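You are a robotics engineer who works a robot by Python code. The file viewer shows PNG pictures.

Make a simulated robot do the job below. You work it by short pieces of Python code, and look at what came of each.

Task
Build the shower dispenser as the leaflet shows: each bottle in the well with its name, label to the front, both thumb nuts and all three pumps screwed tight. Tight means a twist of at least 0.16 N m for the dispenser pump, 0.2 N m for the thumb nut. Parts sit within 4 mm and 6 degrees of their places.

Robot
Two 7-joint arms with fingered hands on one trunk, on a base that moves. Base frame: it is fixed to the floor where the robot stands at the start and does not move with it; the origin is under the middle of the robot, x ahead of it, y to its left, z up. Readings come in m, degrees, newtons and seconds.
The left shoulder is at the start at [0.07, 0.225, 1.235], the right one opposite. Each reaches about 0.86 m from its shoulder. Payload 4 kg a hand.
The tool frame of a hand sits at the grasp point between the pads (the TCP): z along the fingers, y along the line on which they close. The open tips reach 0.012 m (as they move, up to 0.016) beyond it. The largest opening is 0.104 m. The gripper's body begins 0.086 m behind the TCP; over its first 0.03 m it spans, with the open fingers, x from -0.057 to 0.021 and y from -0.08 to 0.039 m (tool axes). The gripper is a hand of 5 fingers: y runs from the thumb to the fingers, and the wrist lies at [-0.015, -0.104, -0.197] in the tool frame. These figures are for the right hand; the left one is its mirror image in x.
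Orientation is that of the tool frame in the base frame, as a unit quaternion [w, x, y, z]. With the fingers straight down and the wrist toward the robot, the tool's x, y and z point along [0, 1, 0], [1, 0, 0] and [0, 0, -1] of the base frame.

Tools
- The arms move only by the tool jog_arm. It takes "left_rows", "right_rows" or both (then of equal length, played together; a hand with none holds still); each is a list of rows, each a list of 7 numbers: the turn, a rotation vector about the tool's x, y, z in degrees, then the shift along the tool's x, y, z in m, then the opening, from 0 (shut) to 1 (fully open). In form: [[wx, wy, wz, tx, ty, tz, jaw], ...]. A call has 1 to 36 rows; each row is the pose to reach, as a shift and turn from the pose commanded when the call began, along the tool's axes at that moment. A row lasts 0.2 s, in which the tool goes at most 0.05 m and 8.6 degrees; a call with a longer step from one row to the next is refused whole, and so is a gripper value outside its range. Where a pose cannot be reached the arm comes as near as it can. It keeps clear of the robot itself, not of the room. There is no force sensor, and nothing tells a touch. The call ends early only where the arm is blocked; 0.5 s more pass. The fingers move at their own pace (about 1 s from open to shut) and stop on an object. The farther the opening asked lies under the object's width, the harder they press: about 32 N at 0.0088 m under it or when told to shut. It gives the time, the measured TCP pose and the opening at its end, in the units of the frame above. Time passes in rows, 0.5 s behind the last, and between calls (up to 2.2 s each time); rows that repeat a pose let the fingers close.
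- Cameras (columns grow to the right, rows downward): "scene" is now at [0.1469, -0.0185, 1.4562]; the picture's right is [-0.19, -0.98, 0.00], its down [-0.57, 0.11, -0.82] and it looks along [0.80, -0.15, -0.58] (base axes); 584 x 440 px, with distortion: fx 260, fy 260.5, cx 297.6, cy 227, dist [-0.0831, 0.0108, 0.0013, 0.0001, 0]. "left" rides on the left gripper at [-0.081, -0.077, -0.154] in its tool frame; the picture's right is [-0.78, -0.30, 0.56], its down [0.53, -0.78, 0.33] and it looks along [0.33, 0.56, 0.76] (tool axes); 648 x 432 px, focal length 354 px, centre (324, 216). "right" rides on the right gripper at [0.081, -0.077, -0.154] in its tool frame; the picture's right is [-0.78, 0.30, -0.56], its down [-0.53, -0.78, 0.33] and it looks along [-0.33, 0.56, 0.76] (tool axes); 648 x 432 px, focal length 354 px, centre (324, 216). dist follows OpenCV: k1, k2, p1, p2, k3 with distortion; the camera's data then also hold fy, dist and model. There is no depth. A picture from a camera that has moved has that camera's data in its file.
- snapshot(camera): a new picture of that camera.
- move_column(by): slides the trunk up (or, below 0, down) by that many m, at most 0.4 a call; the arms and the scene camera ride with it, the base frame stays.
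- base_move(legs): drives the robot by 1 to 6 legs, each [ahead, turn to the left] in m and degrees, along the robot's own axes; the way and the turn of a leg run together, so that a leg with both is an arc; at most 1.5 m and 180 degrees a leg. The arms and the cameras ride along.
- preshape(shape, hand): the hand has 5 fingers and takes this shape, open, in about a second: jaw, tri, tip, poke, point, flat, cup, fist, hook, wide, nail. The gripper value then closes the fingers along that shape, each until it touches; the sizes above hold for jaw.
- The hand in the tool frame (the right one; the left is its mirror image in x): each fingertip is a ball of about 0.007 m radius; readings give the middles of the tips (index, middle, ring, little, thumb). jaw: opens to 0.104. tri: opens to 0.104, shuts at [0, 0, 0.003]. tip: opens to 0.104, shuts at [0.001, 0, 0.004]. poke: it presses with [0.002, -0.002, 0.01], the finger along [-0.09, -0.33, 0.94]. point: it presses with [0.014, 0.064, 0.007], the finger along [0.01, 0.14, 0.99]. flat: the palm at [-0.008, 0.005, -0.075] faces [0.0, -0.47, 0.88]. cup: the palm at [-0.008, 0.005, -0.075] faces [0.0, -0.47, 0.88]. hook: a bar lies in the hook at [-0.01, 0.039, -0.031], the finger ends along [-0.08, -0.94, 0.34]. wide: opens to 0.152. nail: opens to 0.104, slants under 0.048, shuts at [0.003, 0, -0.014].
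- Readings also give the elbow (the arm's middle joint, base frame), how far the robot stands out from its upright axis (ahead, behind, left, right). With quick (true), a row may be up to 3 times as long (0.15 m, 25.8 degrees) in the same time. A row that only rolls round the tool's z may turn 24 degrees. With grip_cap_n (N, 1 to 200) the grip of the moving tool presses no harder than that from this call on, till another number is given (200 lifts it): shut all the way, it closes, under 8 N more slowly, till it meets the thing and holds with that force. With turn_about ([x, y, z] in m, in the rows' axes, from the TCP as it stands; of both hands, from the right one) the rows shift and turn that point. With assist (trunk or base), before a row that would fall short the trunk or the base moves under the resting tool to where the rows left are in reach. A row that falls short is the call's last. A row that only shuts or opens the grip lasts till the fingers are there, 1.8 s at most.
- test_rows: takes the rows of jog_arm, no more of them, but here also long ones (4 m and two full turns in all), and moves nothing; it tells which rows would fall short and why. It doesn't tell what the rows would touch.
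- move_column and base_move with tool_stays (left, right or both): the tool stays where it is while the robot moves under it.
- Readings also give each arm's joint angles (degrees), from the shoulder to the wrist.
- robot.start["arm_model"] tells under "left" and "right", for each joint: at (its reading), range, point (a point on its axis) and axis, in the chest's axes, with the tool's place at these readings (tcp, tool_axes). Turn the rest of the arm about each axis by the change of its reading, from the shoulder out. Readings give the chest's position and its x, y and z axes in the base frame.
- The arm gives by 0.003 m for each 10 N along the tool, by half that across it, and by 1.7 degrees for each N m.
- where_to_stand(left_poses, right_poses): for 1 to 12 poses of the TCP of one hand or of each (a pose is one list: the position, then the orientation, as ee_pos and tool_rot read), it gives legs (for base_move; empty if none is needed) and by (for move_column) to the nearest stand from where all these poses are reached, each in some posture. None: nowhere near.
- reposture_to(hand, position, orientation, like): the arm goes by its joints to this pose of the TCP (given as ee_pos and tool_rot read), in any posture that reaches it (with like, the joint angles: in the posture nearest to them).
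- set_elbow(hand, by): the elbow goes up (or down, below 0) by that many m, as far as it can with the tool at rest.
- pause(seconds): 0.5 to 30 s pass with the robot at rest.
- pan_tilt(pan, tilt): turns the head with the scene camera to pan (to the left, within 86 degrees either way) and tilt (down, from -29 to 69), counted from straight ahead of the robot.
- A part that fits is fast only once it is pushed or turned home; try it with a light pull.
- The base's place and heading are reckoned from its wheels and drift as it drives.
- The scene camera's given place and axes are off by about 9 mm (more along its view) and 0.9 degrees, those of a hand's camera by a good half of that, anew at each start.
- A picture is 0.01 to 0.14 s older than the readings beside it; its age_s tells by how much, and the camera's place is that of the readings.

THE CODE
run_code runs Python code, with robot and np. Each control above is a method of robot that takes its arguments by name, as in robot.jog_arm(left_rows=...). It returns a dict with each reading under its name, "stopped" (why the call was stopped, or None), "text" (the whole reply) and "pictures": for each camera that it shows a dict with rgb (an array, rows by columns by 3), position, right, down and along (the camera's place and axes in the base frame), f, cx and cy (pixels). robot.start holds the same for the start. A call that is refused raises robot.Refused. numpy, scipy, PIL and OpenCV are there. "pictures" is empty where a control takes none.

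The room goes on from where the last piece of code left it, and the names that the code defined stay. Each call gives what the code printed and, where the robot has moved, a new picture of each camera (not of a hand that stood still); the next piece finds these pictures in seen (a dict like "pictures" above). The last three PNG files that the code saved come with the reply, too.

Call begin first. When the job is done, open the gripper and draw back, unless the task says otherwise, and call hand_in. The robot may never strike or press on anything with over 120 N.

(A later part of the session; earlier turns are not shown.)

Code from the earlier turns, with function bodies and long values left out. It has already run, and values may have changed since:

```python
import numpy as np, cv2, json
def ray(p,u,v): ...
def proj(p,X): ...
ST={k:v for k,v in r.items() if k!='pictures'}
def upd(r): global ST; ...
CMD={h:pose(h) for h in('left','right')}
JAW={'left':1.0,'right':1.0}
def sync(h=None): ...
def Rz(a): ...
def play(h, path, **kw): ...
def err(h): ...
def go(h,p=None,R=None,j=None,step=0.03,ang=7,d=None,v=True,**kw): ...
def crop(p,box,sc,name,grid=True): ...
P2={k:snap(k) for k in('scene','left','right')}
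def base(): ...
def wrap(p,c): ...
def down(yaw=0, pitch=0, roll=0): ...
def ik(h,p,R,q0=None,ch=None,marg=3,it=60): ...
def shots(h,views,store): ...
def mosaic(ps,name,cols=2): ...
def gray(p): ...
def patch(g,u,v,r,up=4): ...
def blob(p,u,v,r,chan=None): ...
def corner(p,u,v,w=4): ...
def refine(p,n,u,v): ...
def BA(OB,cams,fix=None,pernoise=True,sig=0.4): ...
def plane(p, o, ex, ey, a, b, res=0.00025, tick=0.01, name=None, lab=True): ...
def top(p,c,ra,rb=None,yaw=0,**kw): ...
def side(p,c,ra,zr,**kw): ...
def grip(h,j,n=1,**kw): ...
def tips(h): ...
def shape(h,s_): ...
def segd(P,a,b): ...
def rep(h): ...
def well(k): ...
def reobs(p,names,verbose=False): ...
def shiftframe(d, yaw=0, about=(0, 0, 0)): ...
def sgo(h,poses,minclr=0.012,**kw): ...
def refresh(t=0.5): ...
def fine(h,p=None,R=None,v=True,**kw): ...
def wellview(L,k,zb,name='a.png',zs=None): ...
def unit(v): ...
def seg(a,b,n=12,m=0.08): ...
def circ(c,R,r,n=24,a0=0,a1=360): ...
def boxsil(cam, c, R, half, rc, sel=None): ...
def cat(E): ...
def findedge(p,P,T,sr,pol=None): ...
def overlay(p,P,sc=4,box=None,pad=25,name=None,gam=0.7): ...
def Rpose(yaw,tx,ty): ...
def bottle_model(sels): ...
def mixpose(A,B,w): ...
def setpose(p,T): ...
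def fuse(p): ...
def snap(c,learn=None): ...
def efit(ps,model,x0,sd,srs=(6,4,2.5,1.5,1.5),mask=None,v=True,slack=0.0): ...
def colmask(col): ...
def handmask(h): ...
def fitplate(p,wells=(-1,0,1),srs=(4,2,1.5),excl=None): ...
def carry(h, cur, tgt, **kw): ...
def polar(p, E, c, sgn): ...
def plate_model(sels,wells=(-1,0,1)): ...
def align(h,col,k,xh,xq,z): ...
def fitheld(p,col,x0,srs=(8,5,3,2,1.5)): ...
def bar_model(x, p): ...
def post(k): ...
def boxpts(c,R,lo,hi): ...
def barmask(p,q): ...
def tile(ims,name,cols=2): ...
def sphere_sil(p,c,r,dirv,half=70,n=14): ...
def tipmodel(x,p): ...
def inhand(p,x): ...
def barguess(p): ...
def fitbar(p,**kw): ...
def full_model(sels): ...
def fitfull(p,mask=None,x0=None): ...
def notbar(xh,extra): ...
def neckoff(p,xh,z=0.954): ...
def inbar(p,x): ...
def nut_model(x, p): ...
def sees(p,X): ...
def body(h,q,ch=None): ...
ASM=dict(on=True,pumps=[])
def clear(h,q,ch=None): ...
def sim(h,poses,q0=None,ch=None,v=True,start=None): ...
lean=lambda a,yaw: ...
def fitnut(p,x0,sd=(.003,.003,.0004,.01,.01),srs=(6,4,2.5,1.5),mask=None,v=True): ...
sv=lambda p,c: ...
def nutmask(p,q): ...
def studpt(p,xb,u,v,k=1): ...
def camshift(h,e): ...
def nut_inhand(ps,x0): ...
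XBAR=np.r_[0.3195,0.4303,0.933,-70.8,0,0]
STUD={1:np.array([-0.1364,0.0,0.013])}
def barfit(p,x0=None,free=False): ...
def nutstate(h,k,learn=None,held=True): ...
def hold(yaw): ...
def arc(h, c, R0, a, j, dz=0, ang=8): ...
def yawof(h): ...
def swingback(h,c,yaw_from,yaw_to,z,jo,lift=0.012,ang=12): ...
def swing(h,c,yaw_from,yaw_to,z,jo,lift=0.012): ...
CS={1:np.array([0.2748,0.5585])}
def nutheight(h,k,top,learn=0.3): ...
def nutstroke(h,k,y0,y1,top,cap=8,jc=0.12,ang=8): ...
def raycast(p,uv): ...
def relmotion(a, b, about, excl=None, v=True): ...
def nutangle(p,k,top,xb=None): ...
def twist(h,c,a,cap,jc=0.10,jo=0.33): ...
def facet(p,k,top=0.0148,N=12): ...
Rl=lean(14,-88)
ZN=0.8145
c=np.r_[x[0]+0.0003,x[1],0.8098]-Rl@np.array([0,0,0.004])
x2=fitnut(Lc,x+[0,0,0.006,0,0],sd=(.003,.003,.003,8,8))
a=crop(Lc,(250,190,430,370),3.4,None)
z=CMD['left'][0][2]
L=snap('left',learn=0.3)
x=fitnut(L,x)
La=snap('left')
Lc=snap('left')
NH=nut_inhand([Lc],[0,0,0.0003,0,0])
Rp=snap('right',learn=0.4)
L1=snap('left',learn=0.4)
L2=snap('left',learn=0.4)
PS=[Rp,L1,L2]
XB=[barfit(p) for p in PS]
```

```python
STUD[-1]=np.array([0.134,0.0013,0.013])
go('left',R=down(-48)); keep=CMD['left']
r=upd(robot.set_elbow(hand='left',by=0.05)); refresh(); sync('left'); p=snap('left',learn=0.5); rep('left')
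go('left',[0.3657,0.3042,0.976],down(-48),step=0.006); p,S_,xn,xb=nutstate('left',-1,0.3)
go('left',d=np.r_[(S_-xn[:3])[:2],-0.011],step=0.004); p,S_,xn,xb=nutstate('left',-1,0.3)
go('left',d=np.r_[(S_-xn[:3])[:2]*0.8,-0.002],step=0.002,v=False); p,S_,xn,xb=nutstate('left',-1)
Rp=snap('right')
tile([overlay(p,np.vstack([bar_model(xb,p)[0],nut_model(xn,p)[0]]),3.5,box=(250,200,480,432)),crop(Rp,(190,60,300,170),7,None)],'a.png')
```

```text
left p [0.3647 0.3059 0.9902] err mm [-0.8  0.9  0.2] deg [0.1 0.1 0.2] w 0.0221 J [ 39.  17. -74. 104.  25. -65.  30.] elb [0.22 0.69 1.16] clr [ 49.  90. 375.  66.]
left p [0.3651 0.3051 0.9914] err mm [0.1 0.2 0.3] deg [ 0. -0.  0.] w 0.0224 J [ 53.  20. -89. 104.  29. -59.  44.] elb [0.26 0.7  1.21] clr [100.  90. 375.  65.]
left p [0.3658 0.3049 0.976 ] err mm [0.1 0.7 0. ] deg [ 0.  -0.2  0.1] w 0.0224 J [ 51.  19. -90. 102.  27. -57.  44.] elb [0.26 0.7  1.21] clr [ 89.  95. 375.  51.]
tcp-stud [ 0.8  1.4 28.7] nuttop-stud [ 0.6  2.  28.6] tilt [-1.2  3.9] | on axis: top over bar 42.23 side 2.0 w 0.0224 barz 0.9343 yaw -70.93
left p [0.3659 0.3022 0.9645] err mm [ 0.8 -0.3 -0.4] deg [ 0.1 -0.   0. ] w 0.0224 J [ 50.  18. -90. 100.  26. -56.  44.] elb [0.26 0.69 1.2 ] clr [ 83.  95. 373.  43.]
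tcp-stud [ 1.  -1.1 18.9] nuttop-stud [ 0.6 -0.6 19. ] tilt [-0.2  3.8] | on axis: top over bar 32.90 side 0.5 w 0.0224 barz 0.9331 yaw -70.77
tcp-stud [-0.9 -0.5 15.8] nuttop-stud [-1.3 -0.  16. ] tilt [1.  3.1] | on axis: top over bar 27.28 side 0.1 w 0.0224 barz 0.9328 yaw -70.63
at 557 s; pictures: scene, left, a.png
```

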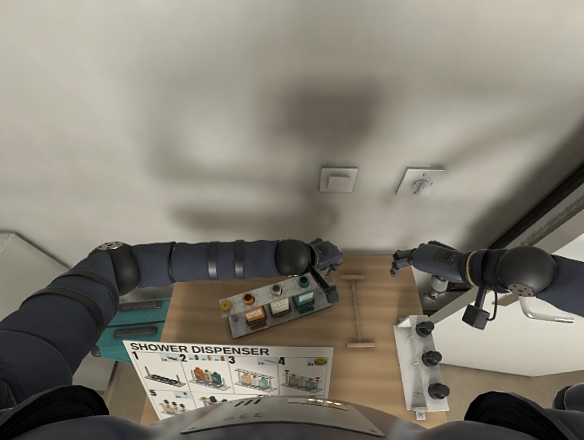

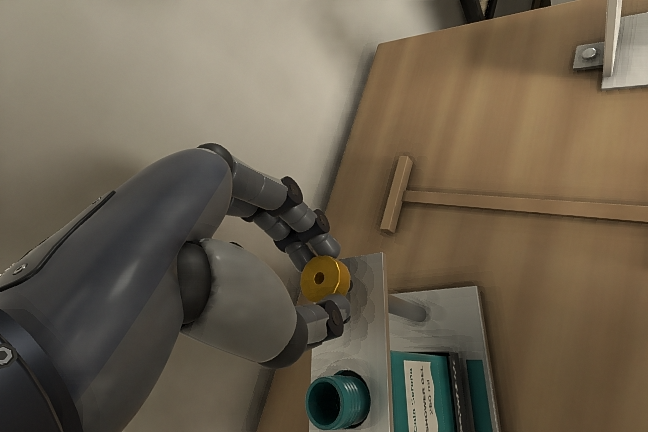

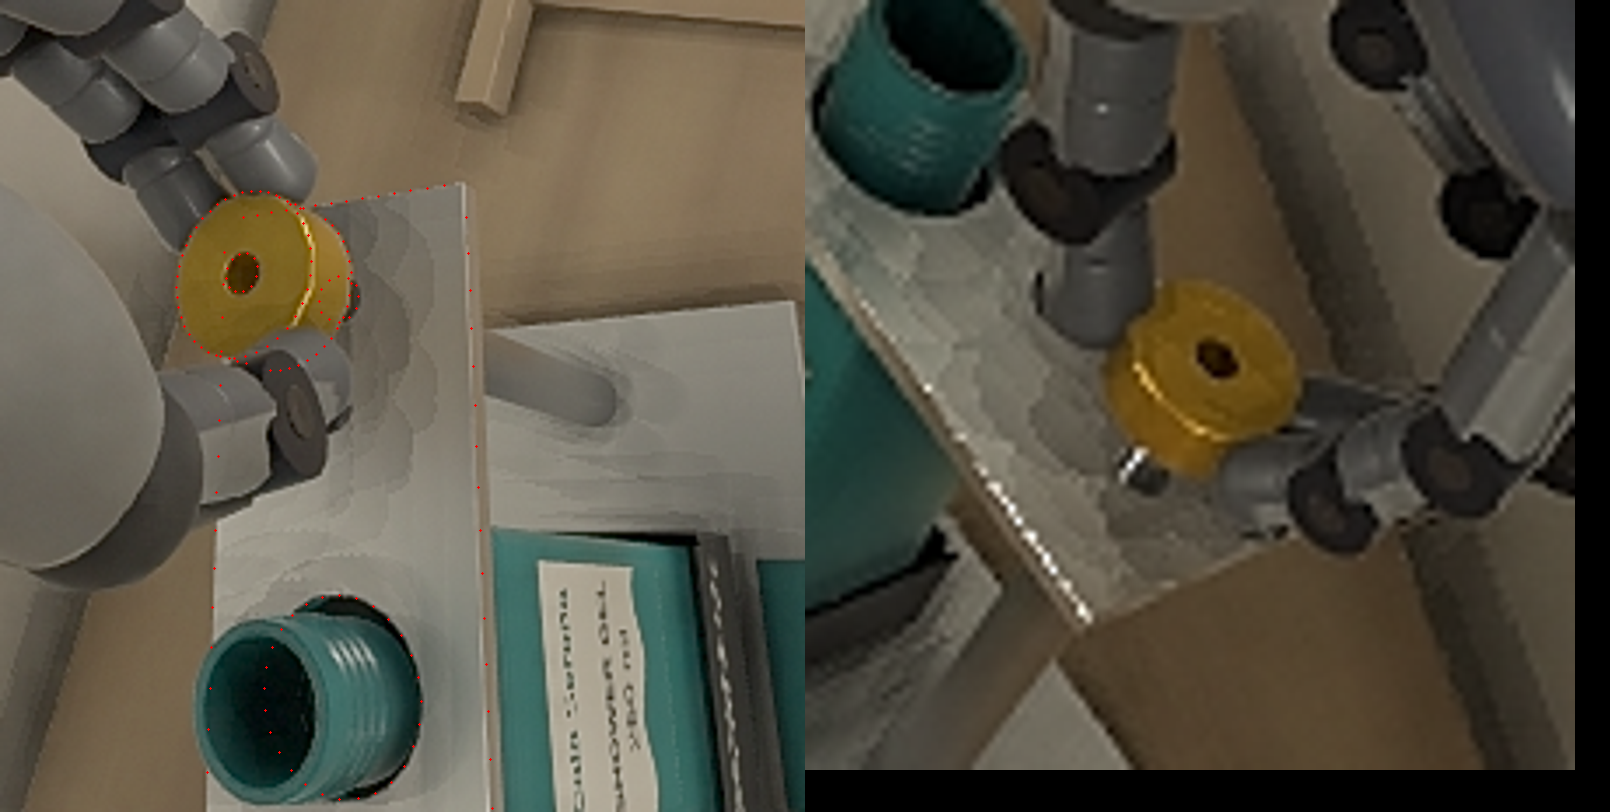

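```python
def nut2cam(k):
    L=snap('left'); Rp=snap('right'); xl=barfit(L); xr=barfit(Rp); A,B=inbar(L,xl),inbar(Rp,xr)
    t,R=L['T']; g=t+R@down(0).T@NH[:3]; g=Rz(-xl[3])@(g-xl[:3])
    mk=lambda p,q: (np.hypot(q[:,0]-338,q[:,1]-312)>19) if p['cam']=='left' else np.ones(len(q),bool)
    x=efit([A,B],nut_model,np.r_[g,0,0],[.003,.003,.003,4,4],srs=(4,2.5,1.5),mask=mk,v=False)
    d=Rz(xl[3])@(x[:3]-STUD[k]); print('nut top - stud mm',(d*1000).round(1),'over bar %.1f'%(x[2]*1000),'tilt',x[3:].round(1),'cmd',CMD['left'][0]); return d,L,Rp
d,L,Rp=nut2cam(-1)
go('left',d=[(0.0011-d[0])/2,(0.0002-d[1])/2,0],v=False); d,L,Rp=nut2cam(-1); ims=[]
for i in range(4):
    go('left',d=[0,0,-0.0025],step=0.001,v=False); d,L,Rp=nut2cam(-1); ims.append(crop(Rp,(205,80,285,160),5.5,None))
    if i==1 and d[2]>0.0145: break
tile(ims,'a.png',4)
```

```text
nut top - stud mm [-1.   0.1 15.5] over bar 28.5 tilt [-2.7 -0.2] cmd [0.3649 0.3028 0.963 ]
nut top - stud mm [-0.3  0.4 15.2] over bar 28.2 tilt [-0.2 -0.4] cmd [0.366  0.3028 0.963 ]
nut top - stud mm [ 0.7  0.7 12.6] over bar 25.6 tilt [-2.  -0.9] cmd [0.366  0.3028 0.9605]
nut top - stud mm [ 0.4  0.2 10.1] over bar 23.1 tilt [-2.1 -1.8] cmd [0.366  0.3028 0.958 ]
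nut top - stud mm [0.4 0.4 8.5] over bar 21.5 tilt [-2.8 -1.9] cmd [0.366  0.3028 0.9555]
nut top - stud mm [-0.3  0.6  6.3] over bar 19.3 tilt [-1.5 -1.3] cmd [0.366  0.3028 0.953 ]
at 561 s; pictures: scene, left, a.png
```

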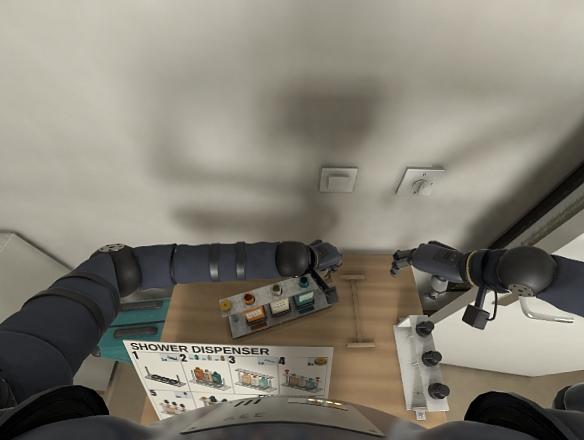

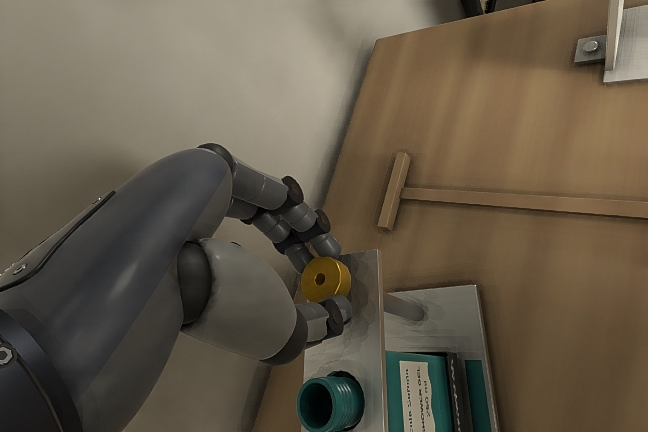

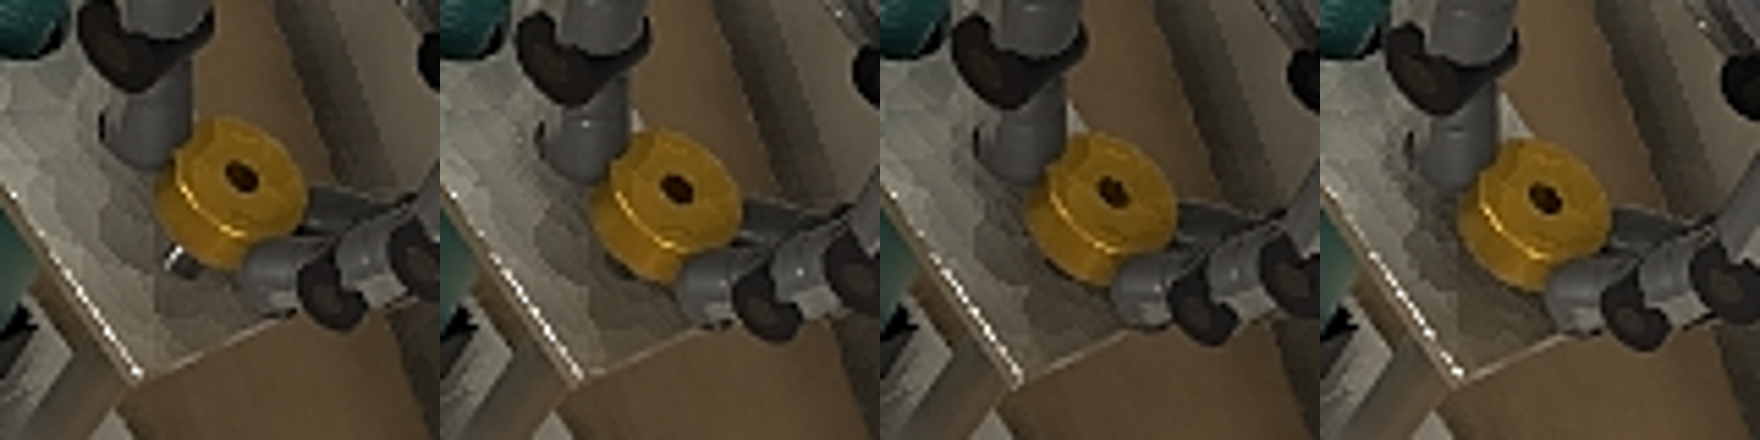

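```python
go('left',d=[0,0,-0.003],step=0.001,v=False); d,L,Rp=nut2cam(-1)
AX=CMD['left'][0].copy(); CS[-1]=np.array([0.3657,0.3035])
o=sim('left',[(AX,down(y)) for y in(-90,-120,-130,-90,-50,-30,-20)])
Rref=Rp; xr=barfit(Rref)
def heightR(top):
    p=snap('right'); q=inbar(p,barfit(p))
    xn=efit([q],nut_model,np.r_[STUD[-1][:2],top,0,0],[.0005,.0005,.002,.01,.01],srs=(3,2,1.5),v=False)
    o,d=ray(q,*proj(q,xn[:3])[0]); s_=((STUD[-1]-o)[:2]@d[:2])/(d[:2]@d[:2]); return (o+s_*d)[2],p
print(heightR(0.019)[0])
play('left',arc('left',CS[-1],CMD['left'][1],-77,JAW['left'],ang=7)); rep('left')
swing('left',CS[-1],-125,-35,0.9525,0.33); rep('left')
print(heightR(0.019)[0]); p,S_,topR,xb=nutheight('left',-1,0.0187); print(topR,S_)
```

```text
nut top - stud mm [-0.3  0.5  6.4] over bar 19.4 tilt [-2.7 -2. ] cmd [0.366  0.3028 0.95  ]
[0.366 0.303 0.95 ] q [  67.   16. -106.   86.   81.  -32.  -22.] e 0.0001 elb [0.3  0.68 1.27] leaf/wall/door/asm [ 76.  93. 359.  28.]
[0.366 0.303 0.95 ] q [ 64.  10. -99.  72. 106. -52. -71.] e 0.0001 elb [0.3  0.65 1.26] leaf/wall/door/asm [116.  48. 357.  32.]
[0.366 0.303 0.95 ] q [ 64.   7. -98.  66. 109. -60. -82.] e 0.0000 elb [0.3  0.63 1.26] leaf/wall/door/asm [165.  35. 359.  41.]
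[0.366 0.303 0.95 ] q [  69.   15. -109.   86.   83.  -30.  -21.] e 0.0001 elb [0.31 0.68 1.28] leaf/wall/door/asm [105.  45. 357.  30.]
[0.366 0.303 0.95 ] q [ 54.  18. -96.  98.  27. -51.  46.] e 0.0000 elb [0.27 0.69 1.22] leaf/wall/door/asm [ 75.  93. 360.  28.]
[0.366 0.303 0.95 ] q [ 47.  15. -91.  99.  15. -67.  64.] e 0.0000 elb [0.25 0.67 1.19] leaf/wall/door/asm [ 75.  97. 362.  32.]
[0.366 0.303 0.95 ] q [ 45.  12. -89.  99.  10. -74.  72.] e 0.0000 elb [0.24 0.66 1.17] leaf/wall/door/asm [ 73.  95. 342.  38.]
0.018935267273643475
left p [0.3659 0.3038 0.9513] err mm [0.8 0.7 1.3] deg [-0.4 -0.2  0.3] w 0.0195 J [ 64.   9. -99.  71. 107. -55. -76.] elb [0.31 0.64 1.26] clr [163.  44. 360.  41.]
left p [0.3648 0.3035 0.9509] err mm [-0.9  0.  -1.6] deg [ 0.3 -0.   0.3] w 0.0371 J [ 50.  16. -93. 100.  17. -63.  62.] elb [0.25 0.68 1.19] clr [ 78.  99. 373.  35.]
0.019335191000929952
0.019014709745483804 [0.3655 0.3029 0.9472]
at 570 s; pictures: scene, left
```

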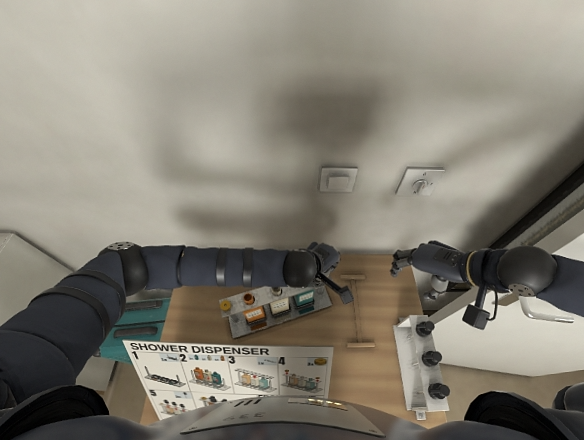

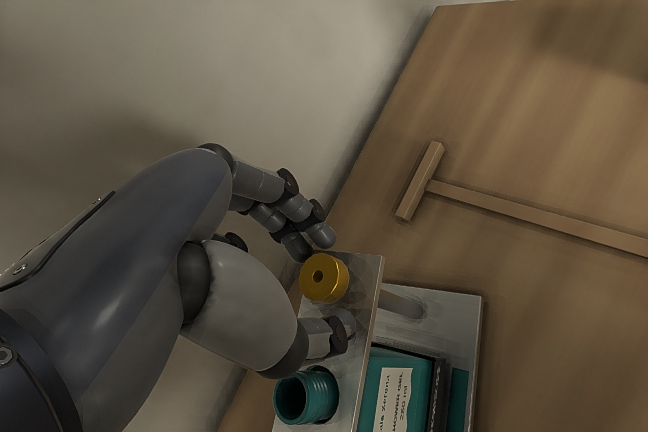

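```python
def nutstrokeR(top,dz=-0.0005,cap=8):
    h='left';k=-1;y0,y1=-20,-130
    z=0.933+max(top+0.0003,0.0145); c=CS[k]
    go(h,np.r_[c,z],down(y0),v=False); grip(h,0.12,n=2,grip_cap_n=cap); w=ST[h+'_width']
    if dz<-0.001: go(h,d=[0,0,dz],v=False)
    r=play(h,arc(h,c,CMD[h][1],y1-y0,0.12,dz=-0.0004,ang=8))
    if r.get('stopped'): raise RuntimeError('stopped')
    e=err(h); w2=ST[h+'_width']; c1=clear(h,ST[h+'_joint angles'])
    r=swing(h,c,y1,y0,z,0.33)
    if r.get('stopped'): raise RuntimeError('stopped')
    p,S_,top2,xb=nutheight(h,k,top-0.0003); t3,pr=heightR(top-0.0003); CS[k]=CS[k]*0.8+0.2*S_[:2]; c0=clear(h,ST[h+'_joint angles'])
    print('top L %.2f R %.2f w %.1f %.1f err'%(top2*1000,t3*1000,w*1000,w2*1000),e[0].round(1),'stud',S_[:2],'facet',facet(p,k,top2,14)[0],'clr',(np.minimum(c0,c1)*1000).round(0),'elb z %.2f'%ST[h+'_elbow'][2],'J3',ST['left_joint angles'][2])
    assert np.minimum(c0,c1).min()>0.015
    return (top2+t3)/2,p
for i in range(6): topR,p=nutstrokeR(topR,dz=-0.002 if i<2 else 0)
```

```text
top L 18.58 R 19.51 w 22.8 20.6 err [ 1.3  0.3 -0. ] stud [0.3646 0.3026] facet 1.4 clr [ 95.  34. 345.  40.] elb z 1.19 J3 -95.0
top L 18.36 R 19.18 w 20.2 20.7 err [ 1.6  0.3 -0.5] stud [0.3652 0.3029] facet 1.4 clr [ 95.  35. 343.  41.] elb z 1.20 J3 -95.7
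top L 17.97 R 18.91 w 16.3 17.2 err [ 0.2  0.1 -0.2] stud [0.3642 0.3027] facet 21.6 clr [ 98.  35. 344.  41.] elb z 1.19 J3 -94.9
top L 17.78 R 18.52 w 19.2 19.1 err [ 1.   1.3 -0.7] stud [0.3647 0.3032] facet 19.9 clr [ 97.  34. 342.  40.] elb z 1.20 J3 -95.9
top L 17.53 R 18.38 w 20.8 19.0 err [ 1.4 -0.4  0.4] stud [0.3648 0.303 ] facet 18.9 clr [ 95.  34. 341.  42.] elb z 1.19 J3 -95.0
top L 17.04 R 18.12 w 16.5 16.3 err [-0.7  2.  -0.2] stud [0.3647 0.3026] facet 11.4 clr [ 96.  38. 343.  42.] elb z 1.20 J3 -95.2
at 637 s; pictures: scene, left
```

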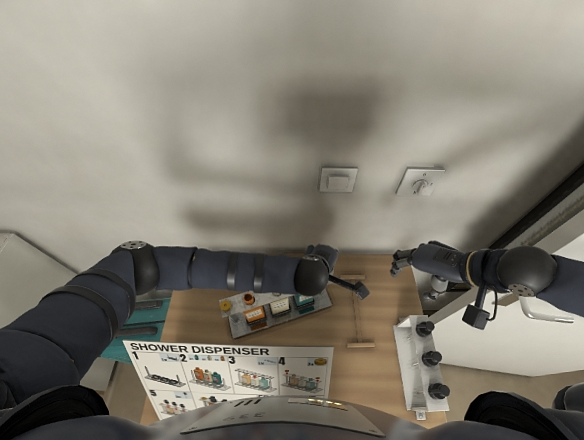

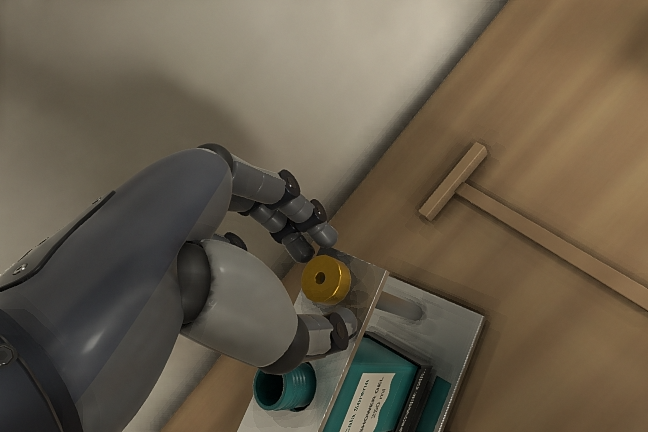

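```python
hist=[topR]
for i in range(14):
    topR,p=nutstrokeR(topR); hist.append(topR)
    if len(hist)>3 and hist[-3]-hist[-1]<0.00025: break
crop(p,(250,190,460,400),4,'a.png')
```

```text
top L 16.86 R 17.69 w 18.9 18.5 err [0.3 0.4 0.1] stud [0.3643 0.3026] facet 11.8 clr [ 95.  36. 343.  40.] elb z 1.20 J3 -96.7
top L 16.50 R 17.56 w 19.3 18.6 err [ 0.2 -0.   0. ] stud [0.3649 0.3022] facet 8.5 clr [ 96.  36. 342.  40.] elb z 1.20 J3 -95.8
top L 16.41 R 17.20 w 17.9 19.4 err [1.6 0.4 0.2] stud [0.3652 0.3027] facet 8.1 clr [ 95.  37. 341.  40.] elb z 1.19 J3 -94.5
top L 15.90 R 16.98 w 18.8 18.1 err [ 0.2  0.2 -0.5] stud [0.3642 0.3032] facet 7.3 clr [ 95.  35. 342.  41.] elb z 1.19 J3 -95.4
top L 15.80 R 16.82 w 19.3 21.0 err [0.5 1.2 0.1] stud [0.3648 0.3024] facet 4.1 clr [ 95.  35. 342.  41.] elb z 1.20 J3 -95.8
top L 15.43 R 16.51 w 18.7 17.5 err [0.8 2.  0.1] stud [0.365  0.3026] facet 3.4 clr [ 94.  36. 344.  38.] elb z 1.19 J3 -94.8
top L 15.13 R 16.53 w 19.8 18.9 err [0.7 1.1 1.4] stud [0.3639 0.3029] facet 2.6 clr [ 92.  36. 345.  38.] elb z 1.19 J3 -96.3
top L 15.12 R 16.40 w 18.4 17.8 err [-1.1  1.3 -0.2] stud [0.3653 0.3031] facet 6.7 clr [ 94.  36. 341.  40.] elb z 1.19 J3 -94.8
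at 722 s; pictures: scene, left, a.png
```

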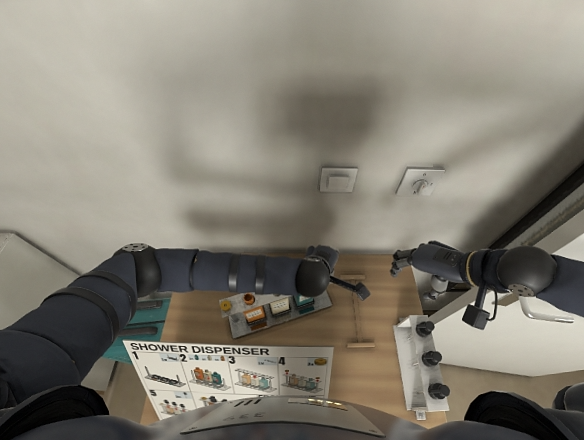

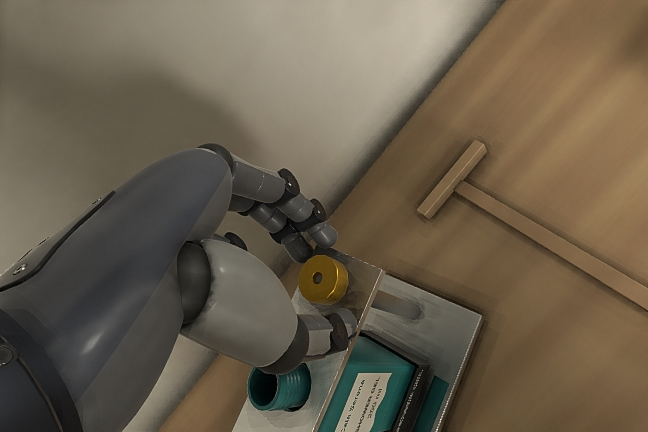

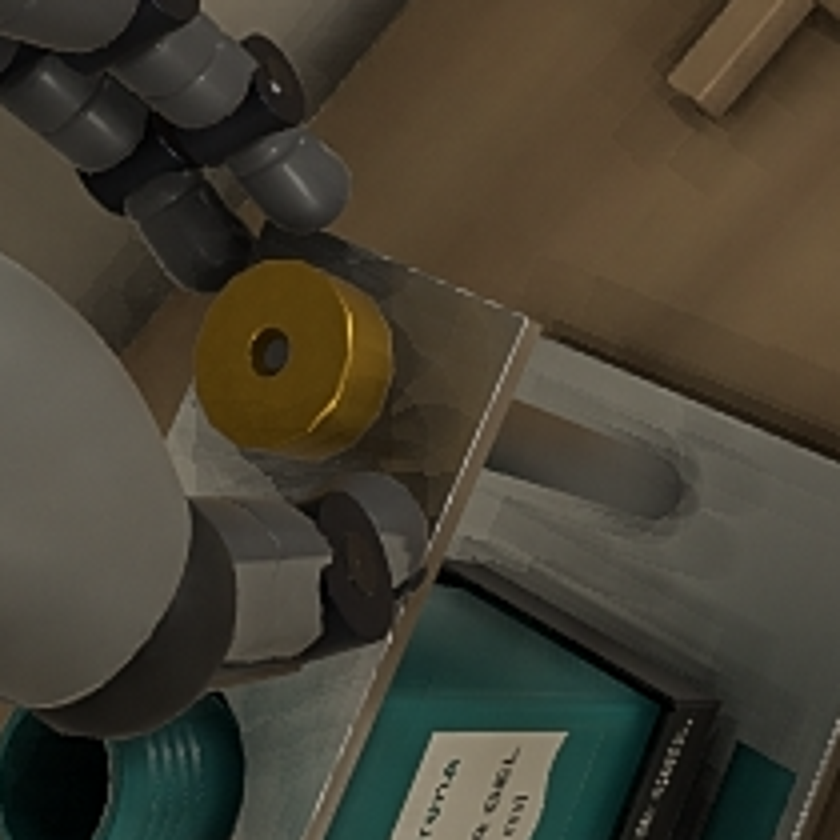

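```python
go('left',np.r_[CS[-1],0.9475],down(-20),v=False)
ps=twist('left',CS[-1],-35,8); print([facet(p,-1,0.015,14) for p in ps])
swing('left',CS[-1],-55,-20,0.9475,0.33,lift=0.006)
topR,p=nutstrokeR(0.0148)
```

```text
cap 8 w 0.0236 0.0224 tips [ -7.6  15.9   8.7  17.   -3.  -16.3]
moved mm [-0.15  1.18 -1.06] deg [-0.085  0.035 -0.011] n 115 med 0.13
moved mm [2.18 0.62 0.12] deg [ 0.104 -0.035 -0.287] n 125 med 0.12
   torque about 0.17 N m
[(np.float64(6.9), np.float64(0.14)), (np.float64(6.9), np.float64(0.07)), (np.float64(5.9), np.float64(0.05)), (np.float64(5.0), np.float64(0.13))]
top L 15.07 R 16.11 w 18.8 19.1 err [-2.   1.7 -0.8] stud [0.3656 0.3027] facet 10.0 clr [ 93.  38. 344.  38.] elb z 1.19 J3 -96.2
at 742 s; pictures: scene
```

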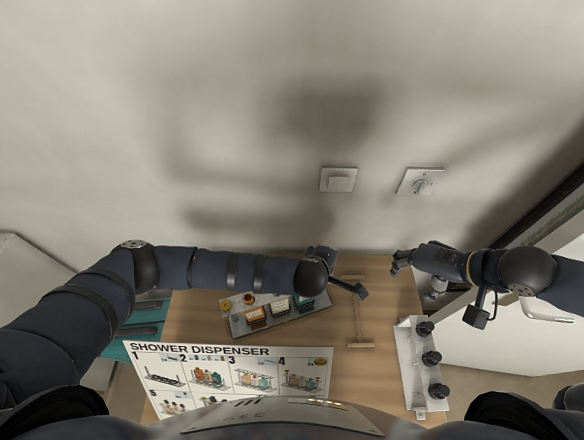

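```python
go('left',np.r_[CS[-1],0.9475],down(-20),v=False)
ps=twist('left',CS[-1],-35,22); print([facet(p,-1,0.015,14) for p in ps])
tile([nutangle(p,-1,0.015) for p in ps],'a.png',4)
```

```text
cap 22 w 0.0193 0.0186 tips [ -9.   15.    8.4  16.1  -3.3 -14. ]
moved mm [-1.24 -0.81 -0.51] deg [ 0.06  -0.022  0.001] n 111 med 0.10
moved mm [ 0.48 -1.08  0.42] deg [-0.029 -0.079 -0.79 ] n 125 med 0.11
   torque about 0.46 N m
[(np.float64(13.6), np.float64(0.12)), (np.float64(13.1), np.float64(0.08)), (np.float64(21.0), np.float64(0.11)), (np.float64(2.6), np.float64(0.12))]
at 749 s; pictures: scene, left, a.png
```

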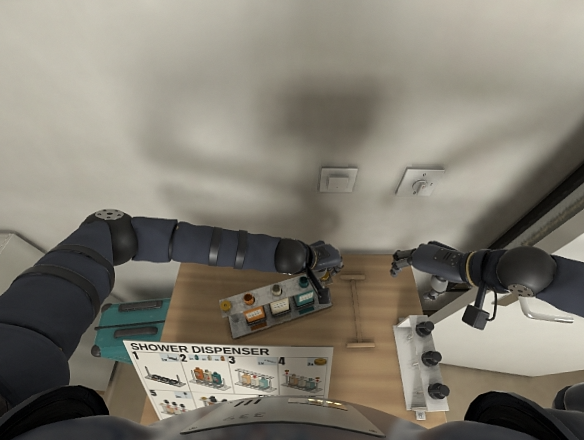

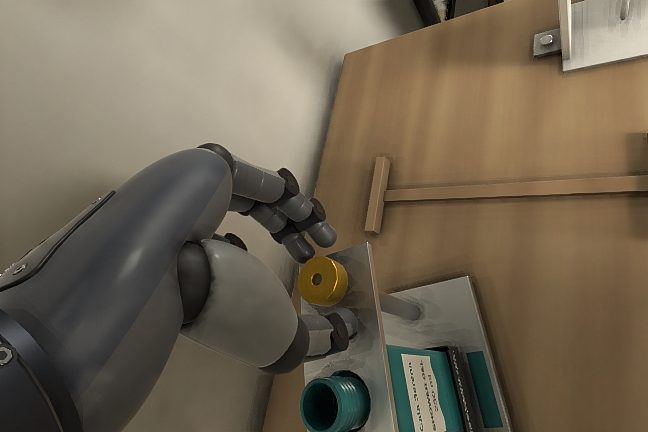

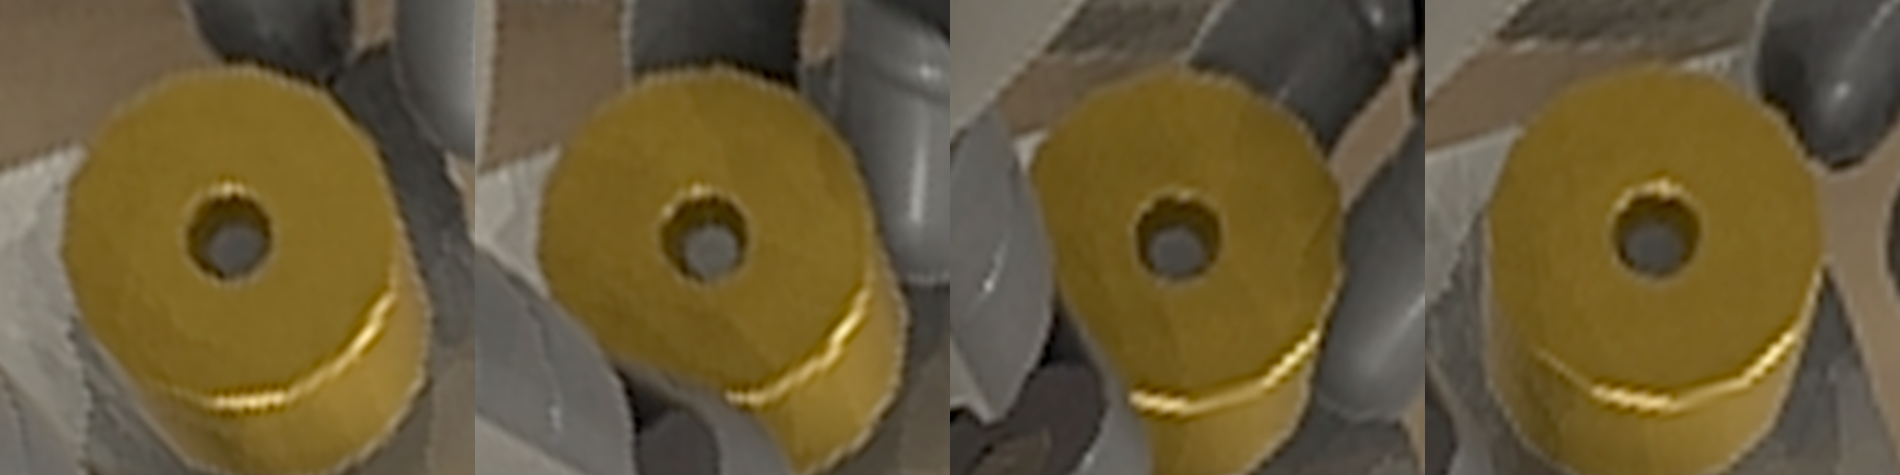

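```python
for i in range(3):
    refresh(2); p=snap('left'); print(facet(p,-1,0.015,14))
go('left',d=[0,0,0.06],step=0.012)
sgo('left',[([0.37,0.45,1.05],down(-60)),([0.36,0.68,1.08],down(-60))],step=0.025)
r=upd(robot.move_column(by=0.03))
r=upd(robot.base_move(legs=[[-0.13,0]])); print(base()); refresh(1.5); sync(); rep('left'); rep('right')
Rp=snap('right',learn=0.5); L=snap('left',learn=0.5)
print(barfit(Rp),barfit(L),XBAR)
```

```text
(np.float64(0.8), np.float64(0.12))
(np.float64(3.8), np.float64(0.05))
(np.float64(4.0), np.float64(0.13))
left p [0.3637 0.302  1.0072] err mm [-1.3 -0.8 -0.3] deg [ 0.2 -0.2  0.1] w 0.0355 J [  68.   19. -102.  105.   36.  -50.   49.] elb [0.3  0.7  1.28] clr [111.  87. 368.  82.]
left p [0.3704 0.4494 1.0504] err mm [ 0.4 -0.6  0.4] deg [-0.2 -0.1  0.2] w 0.0355 J [  79.   45. -108.  119.   52.  -37.   29.] elb [0.25 0.83 1.35] clr [152.  90. 511. 118.]
left p [0.3605 0.6815 1.0804] err mm [0.5 1.5 0.4] deg [-0.3 -0.1  0.2] w 0.0355 J [  92.   81. -117.  115.  104.  -36.  -40.] elb [0.08 0.93 1.4 ] clr [174. 100. 714. 193.]
(np.float64(-0.18691823801285606), np.float64(0.3820170960077177), np.float64(0.8000000000000043))
left p [0.2335 0.6788 1.11  ] err mm [0. 0. 0.] deg [0. 0. 0.] w 0.0355 J [  93.   81. -117.  116.  104.  -36.  -40.] elb [-0.05  0.93  1.43] clr [ 62. 227. 735. 206.]
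right p [0.1602 0.1272 1.1105] err mm [0. 0. 0.] deg [0. 0. 0.] w 0.0637 J [ 42.  90. -72. 138.  58. -34.  13.] elb [-0.09 -0.17  1.42] clr [148. 265. 213. 274.]
[  0.3203   0.4281   0.9333 -70.7286  -0.0028   0.0002] [  0.3201   0.4284   0.9325 -70.9132   0.0067   0.0001] [  0.3195   0.4303   0.933  -70.8      0.       0.    ]
at 765 s; pictures: scene, right, left
```

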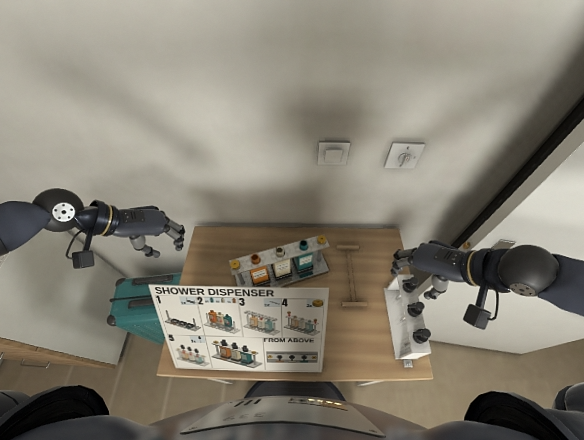

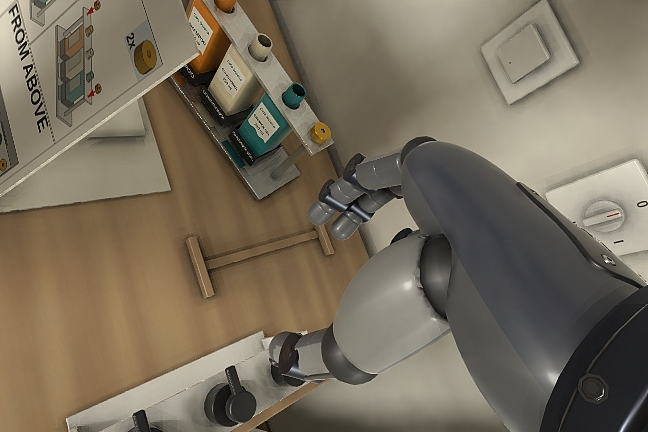

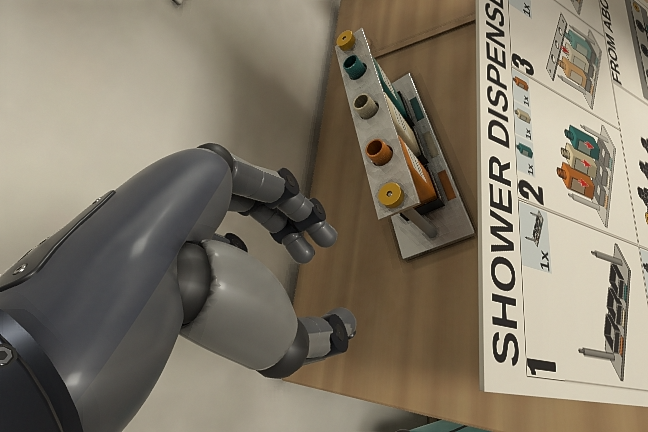

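```python
shiftframe([0.0005,-0.002,0])
ex=np.array([0,-1.,0]); ey=unit(np.array([0.152,0,0.263]))
Lp=wrap(P2['left'],'left'); Rq=wrap(P2['right'],'right')
tile([plane(Lp,[0.012,0.715,0.8],ex,ey,(0,0.42),(0,0.31),res=0.0003,tick=0)],'a.png',1)
PR=[np.array([0.227,0.054]),np.array([0.157,0.053]),np.array([0.087,0.0515])]
V=[([0.2,0.1,1.06],down(20)),([0.227,0.054,1.01],down(0))]
sim('right',V+[([0.227,0.054,0.928],down(0)),([0.227,0.054,1.06],down(0)),([0.29,0.3,1.1],down(20)),([0.294,0.502,1.1],down(30)),([0.294,0.502,0.955],down(30)),([0.294,0.502,0.955],down(70)),([0.294,0.502,0.955],down(-30))]);
```

```text
[0.2  0.1  1.06] q [ 37.  83. -74. 131.  28. -39.  54.] e 0.0001 elb [-0.07 -0.17  1.39] leaf/wall/door/asm [152. 225. 174. 235.]
[0.227 0.054 1.01 ] q [ 32.  78. -74. 121.  15. -45.  76.] e 0.0000 elb [-0.06 -0.16  1.36] leaf/wall/door/asm [177. 209. 117. 234.]
[0.227 0.054 0.928] q [ 26.  69. -76. 109.   4. -40.  82.] e 0.0000 elb [-0.05 -0.14  1.31] leaf/wall/door/asm [146. 219. 117. 220.]
[0.227 0.054 1.06 ] q [ 37.  83. -72. 128.  24. -48.  71.] e 0.0000 elb [-0.07 -0.17  1.39] leaf/wall/door/asm [152. 199. 117. 224.]
[0.29 0.3  1.1 ] q [ 52.  41. -73. 121.  31. -74.  57.] e 0.0000 elb [ 0.1  -0.04  1.28] leaf/wall/door/asm [ 97. 159. 141. 159.]
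[0.294 0.502 1.1  ] q [ 57.   8. -79.  98.  28. -78.  55.] e 0.0000 elb [0.16 0.13 1.26] leaf/wall/door/asm [ 99. 158. 150. 156.]
[0.294 0.502 0.955] q [ 46.   6. -86.  81.  17. -59.  57.] e 0.0000 elb [0.13 0.14 1.21] leaf/wall/door/asm [ 35. 169. 221.  34.]
[0.294 0.502 0.955] q [ 60.   9. -99.  74.  61. -33.   4.] e 0.0001 elb [0.17 0.13 1.26] leaf/wall/door/asm [ 34. 165. 212.  33.]
[0.294 0.502 0.955] q [ 39. -13. -76.  63.  -2. -94. 101.] e 0.0002 elb [0.09 0.25 1.19] leaf/wall/door/asm [ 34. 165. 213.  29.]
at 765 s; pictures: a.png
```

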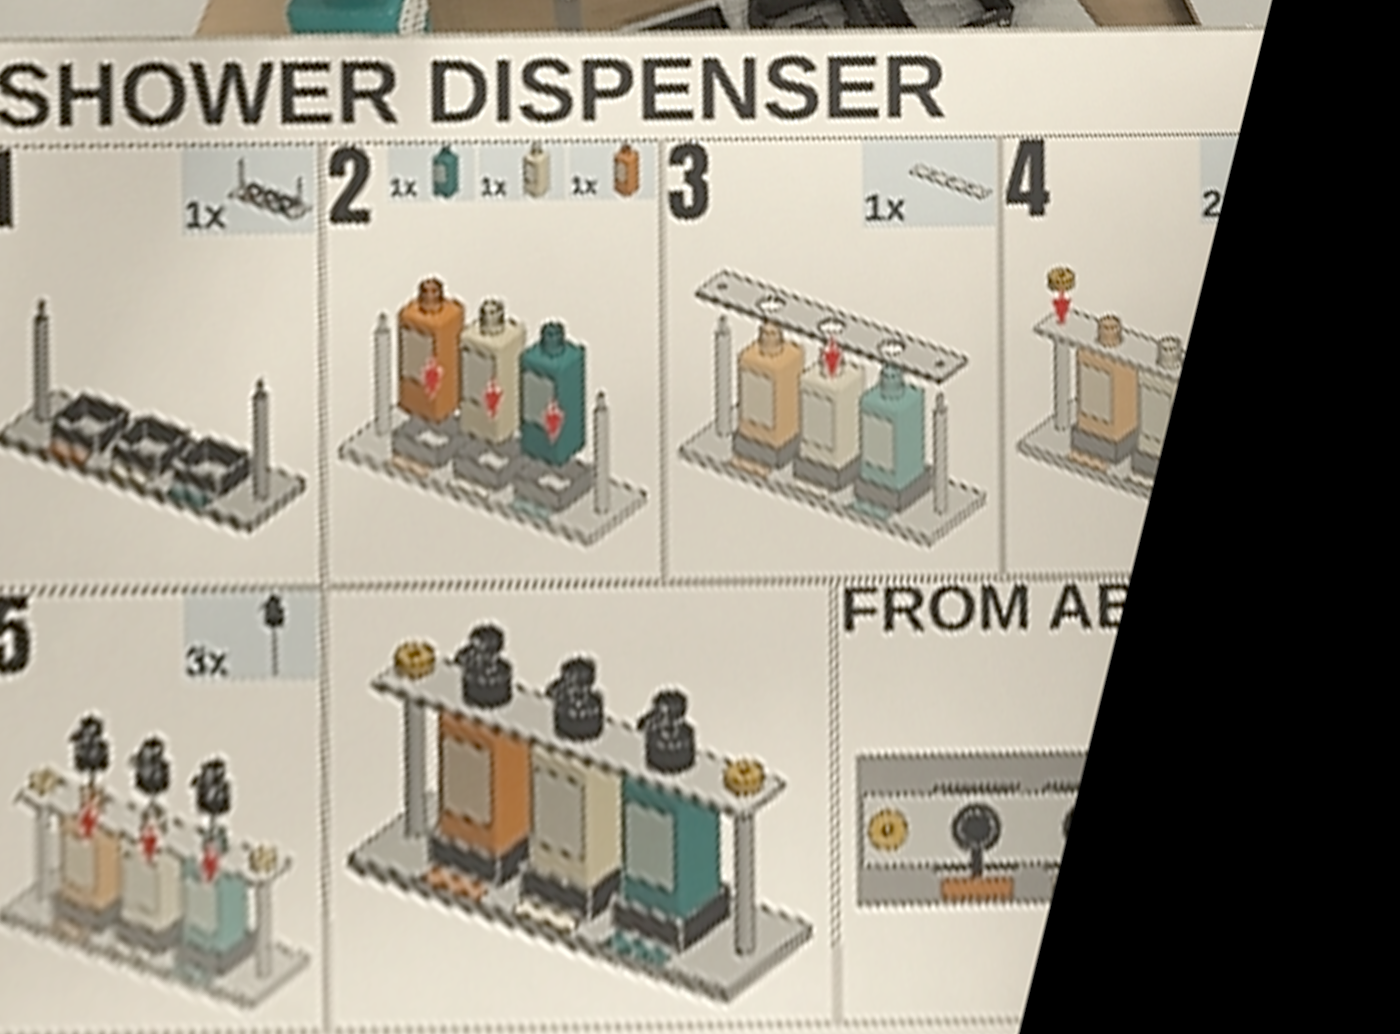

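```python
import inspect
rep('right'); rep('left')
print(ASM)
```

```text
right p [0.1597 0.1292 1.1105] err mm [-0.4 -0.5  0.1] deg [0. 0. 0.] w 0.0637 J [ 42.  90. -72. 138.  58. -34.  13.] elb [-0.09 -0.17  1.42] clr [146. 266. 214. 274.]
left p [0.233  0.6808 1.11  ] err mm [ 0.4 -0.   0. ] deg [ 0.  0. -0.] w 0.0355 J [  93.   81. -117.  116.  104.  -36.  -40.] elb [-0.05  0.93  1.43] clr [ 61. 227. 737. 207.]
{'on': True, 'pumps': []}
at 765 s; pictures: none, as the robot has not moved
```

```python
ps=[snap('right'),snap('left')]; s=snap('scene')
mosaic(ps,'a.png'); crop(s,(0,0,584,440),2,'b.png')
import os; print(sorted(os.listdir('.')))
```

```text
['.link', '.mark', '.new', '.shown', 'a.png', 'b.png', 'c.png', 'now.json', 'pics', 'printed.txt', 'ref.pkl']
at 765 s; pictures: a.png, b.png
```

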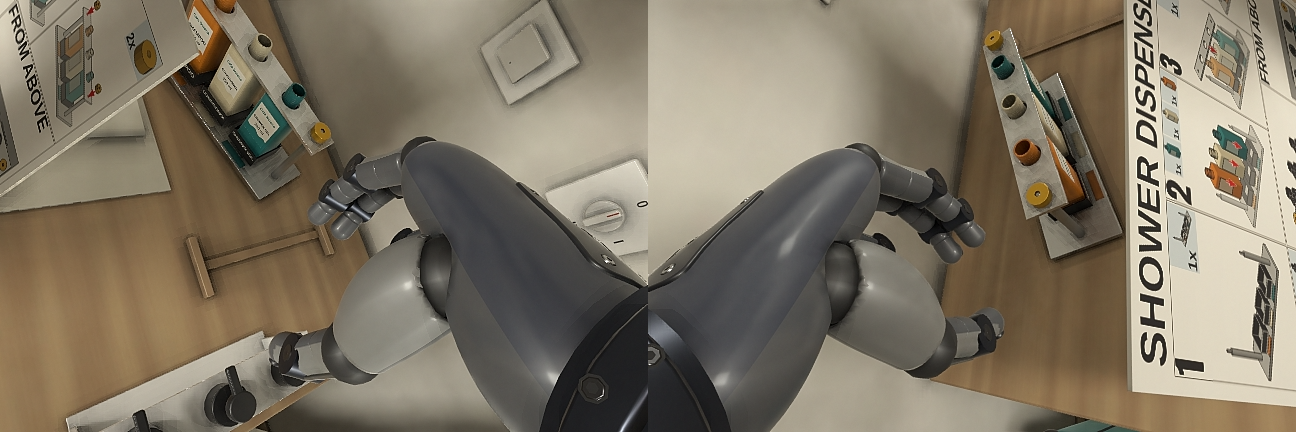

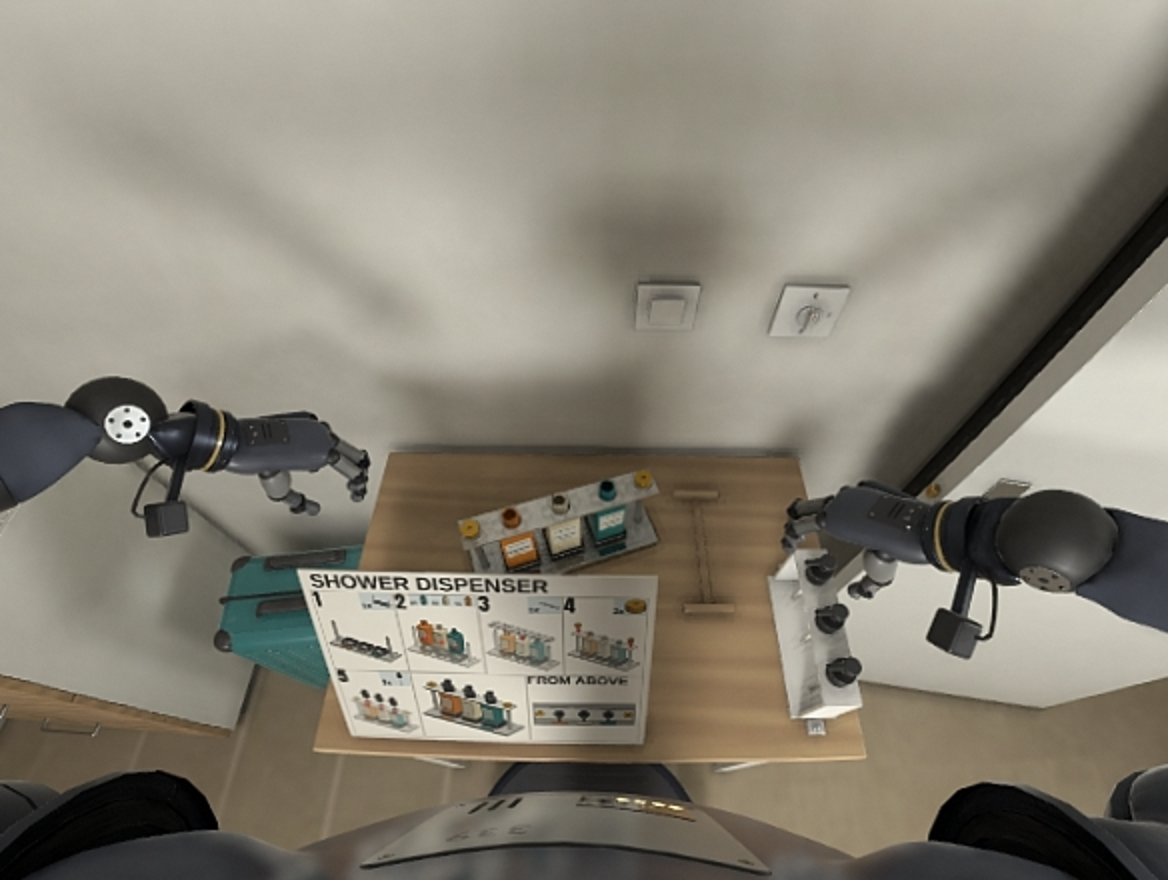

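```python
h='right'
grip(h,0.5)
sgo(h,[([0.2,0.1,1.06],down(10))])
a0=snap(h,learn=0.5)
sgo(h,[([0.227,0.054,1.01],down(0))])
a1=snap(h,learn=0.5)
mosaic([a0,a1],'a.png')
print(tips(h))
```

```text
right p [0.2009 0.0999 1.0601] err mm [ 0.9 -0.1  0.1] deg [-0.2  0.3 -0.2] w 0.0515 J [ 35.  81. -73. 133.  21. -49.  67.] elb [-0.07 -0.16  1.38] clr [192. 223. 170. 236.]
right p [0.2287 0.0539 1.0085] err mm [ 1.7 -0.1 -1.5] deg [ 0.2 -0.2  0.3] w 0.0515 J [ 31.  78. -73. 121.  15. -45.  75.] elb [-0.06 -0.16  1.36] clr [176. 208. 116. 241.]
[[ 0.0088  0.0333  0.0044]
 [-0.009   0.0337  0.0037]
 [-0.0244 -0.0071 -0.056 ]
 [-0.0363 -0.0079 -0.0619]
 [ 0.0006 -0.0343  0.0021]]
at 768 s; pictures: scene, right, a.png
```

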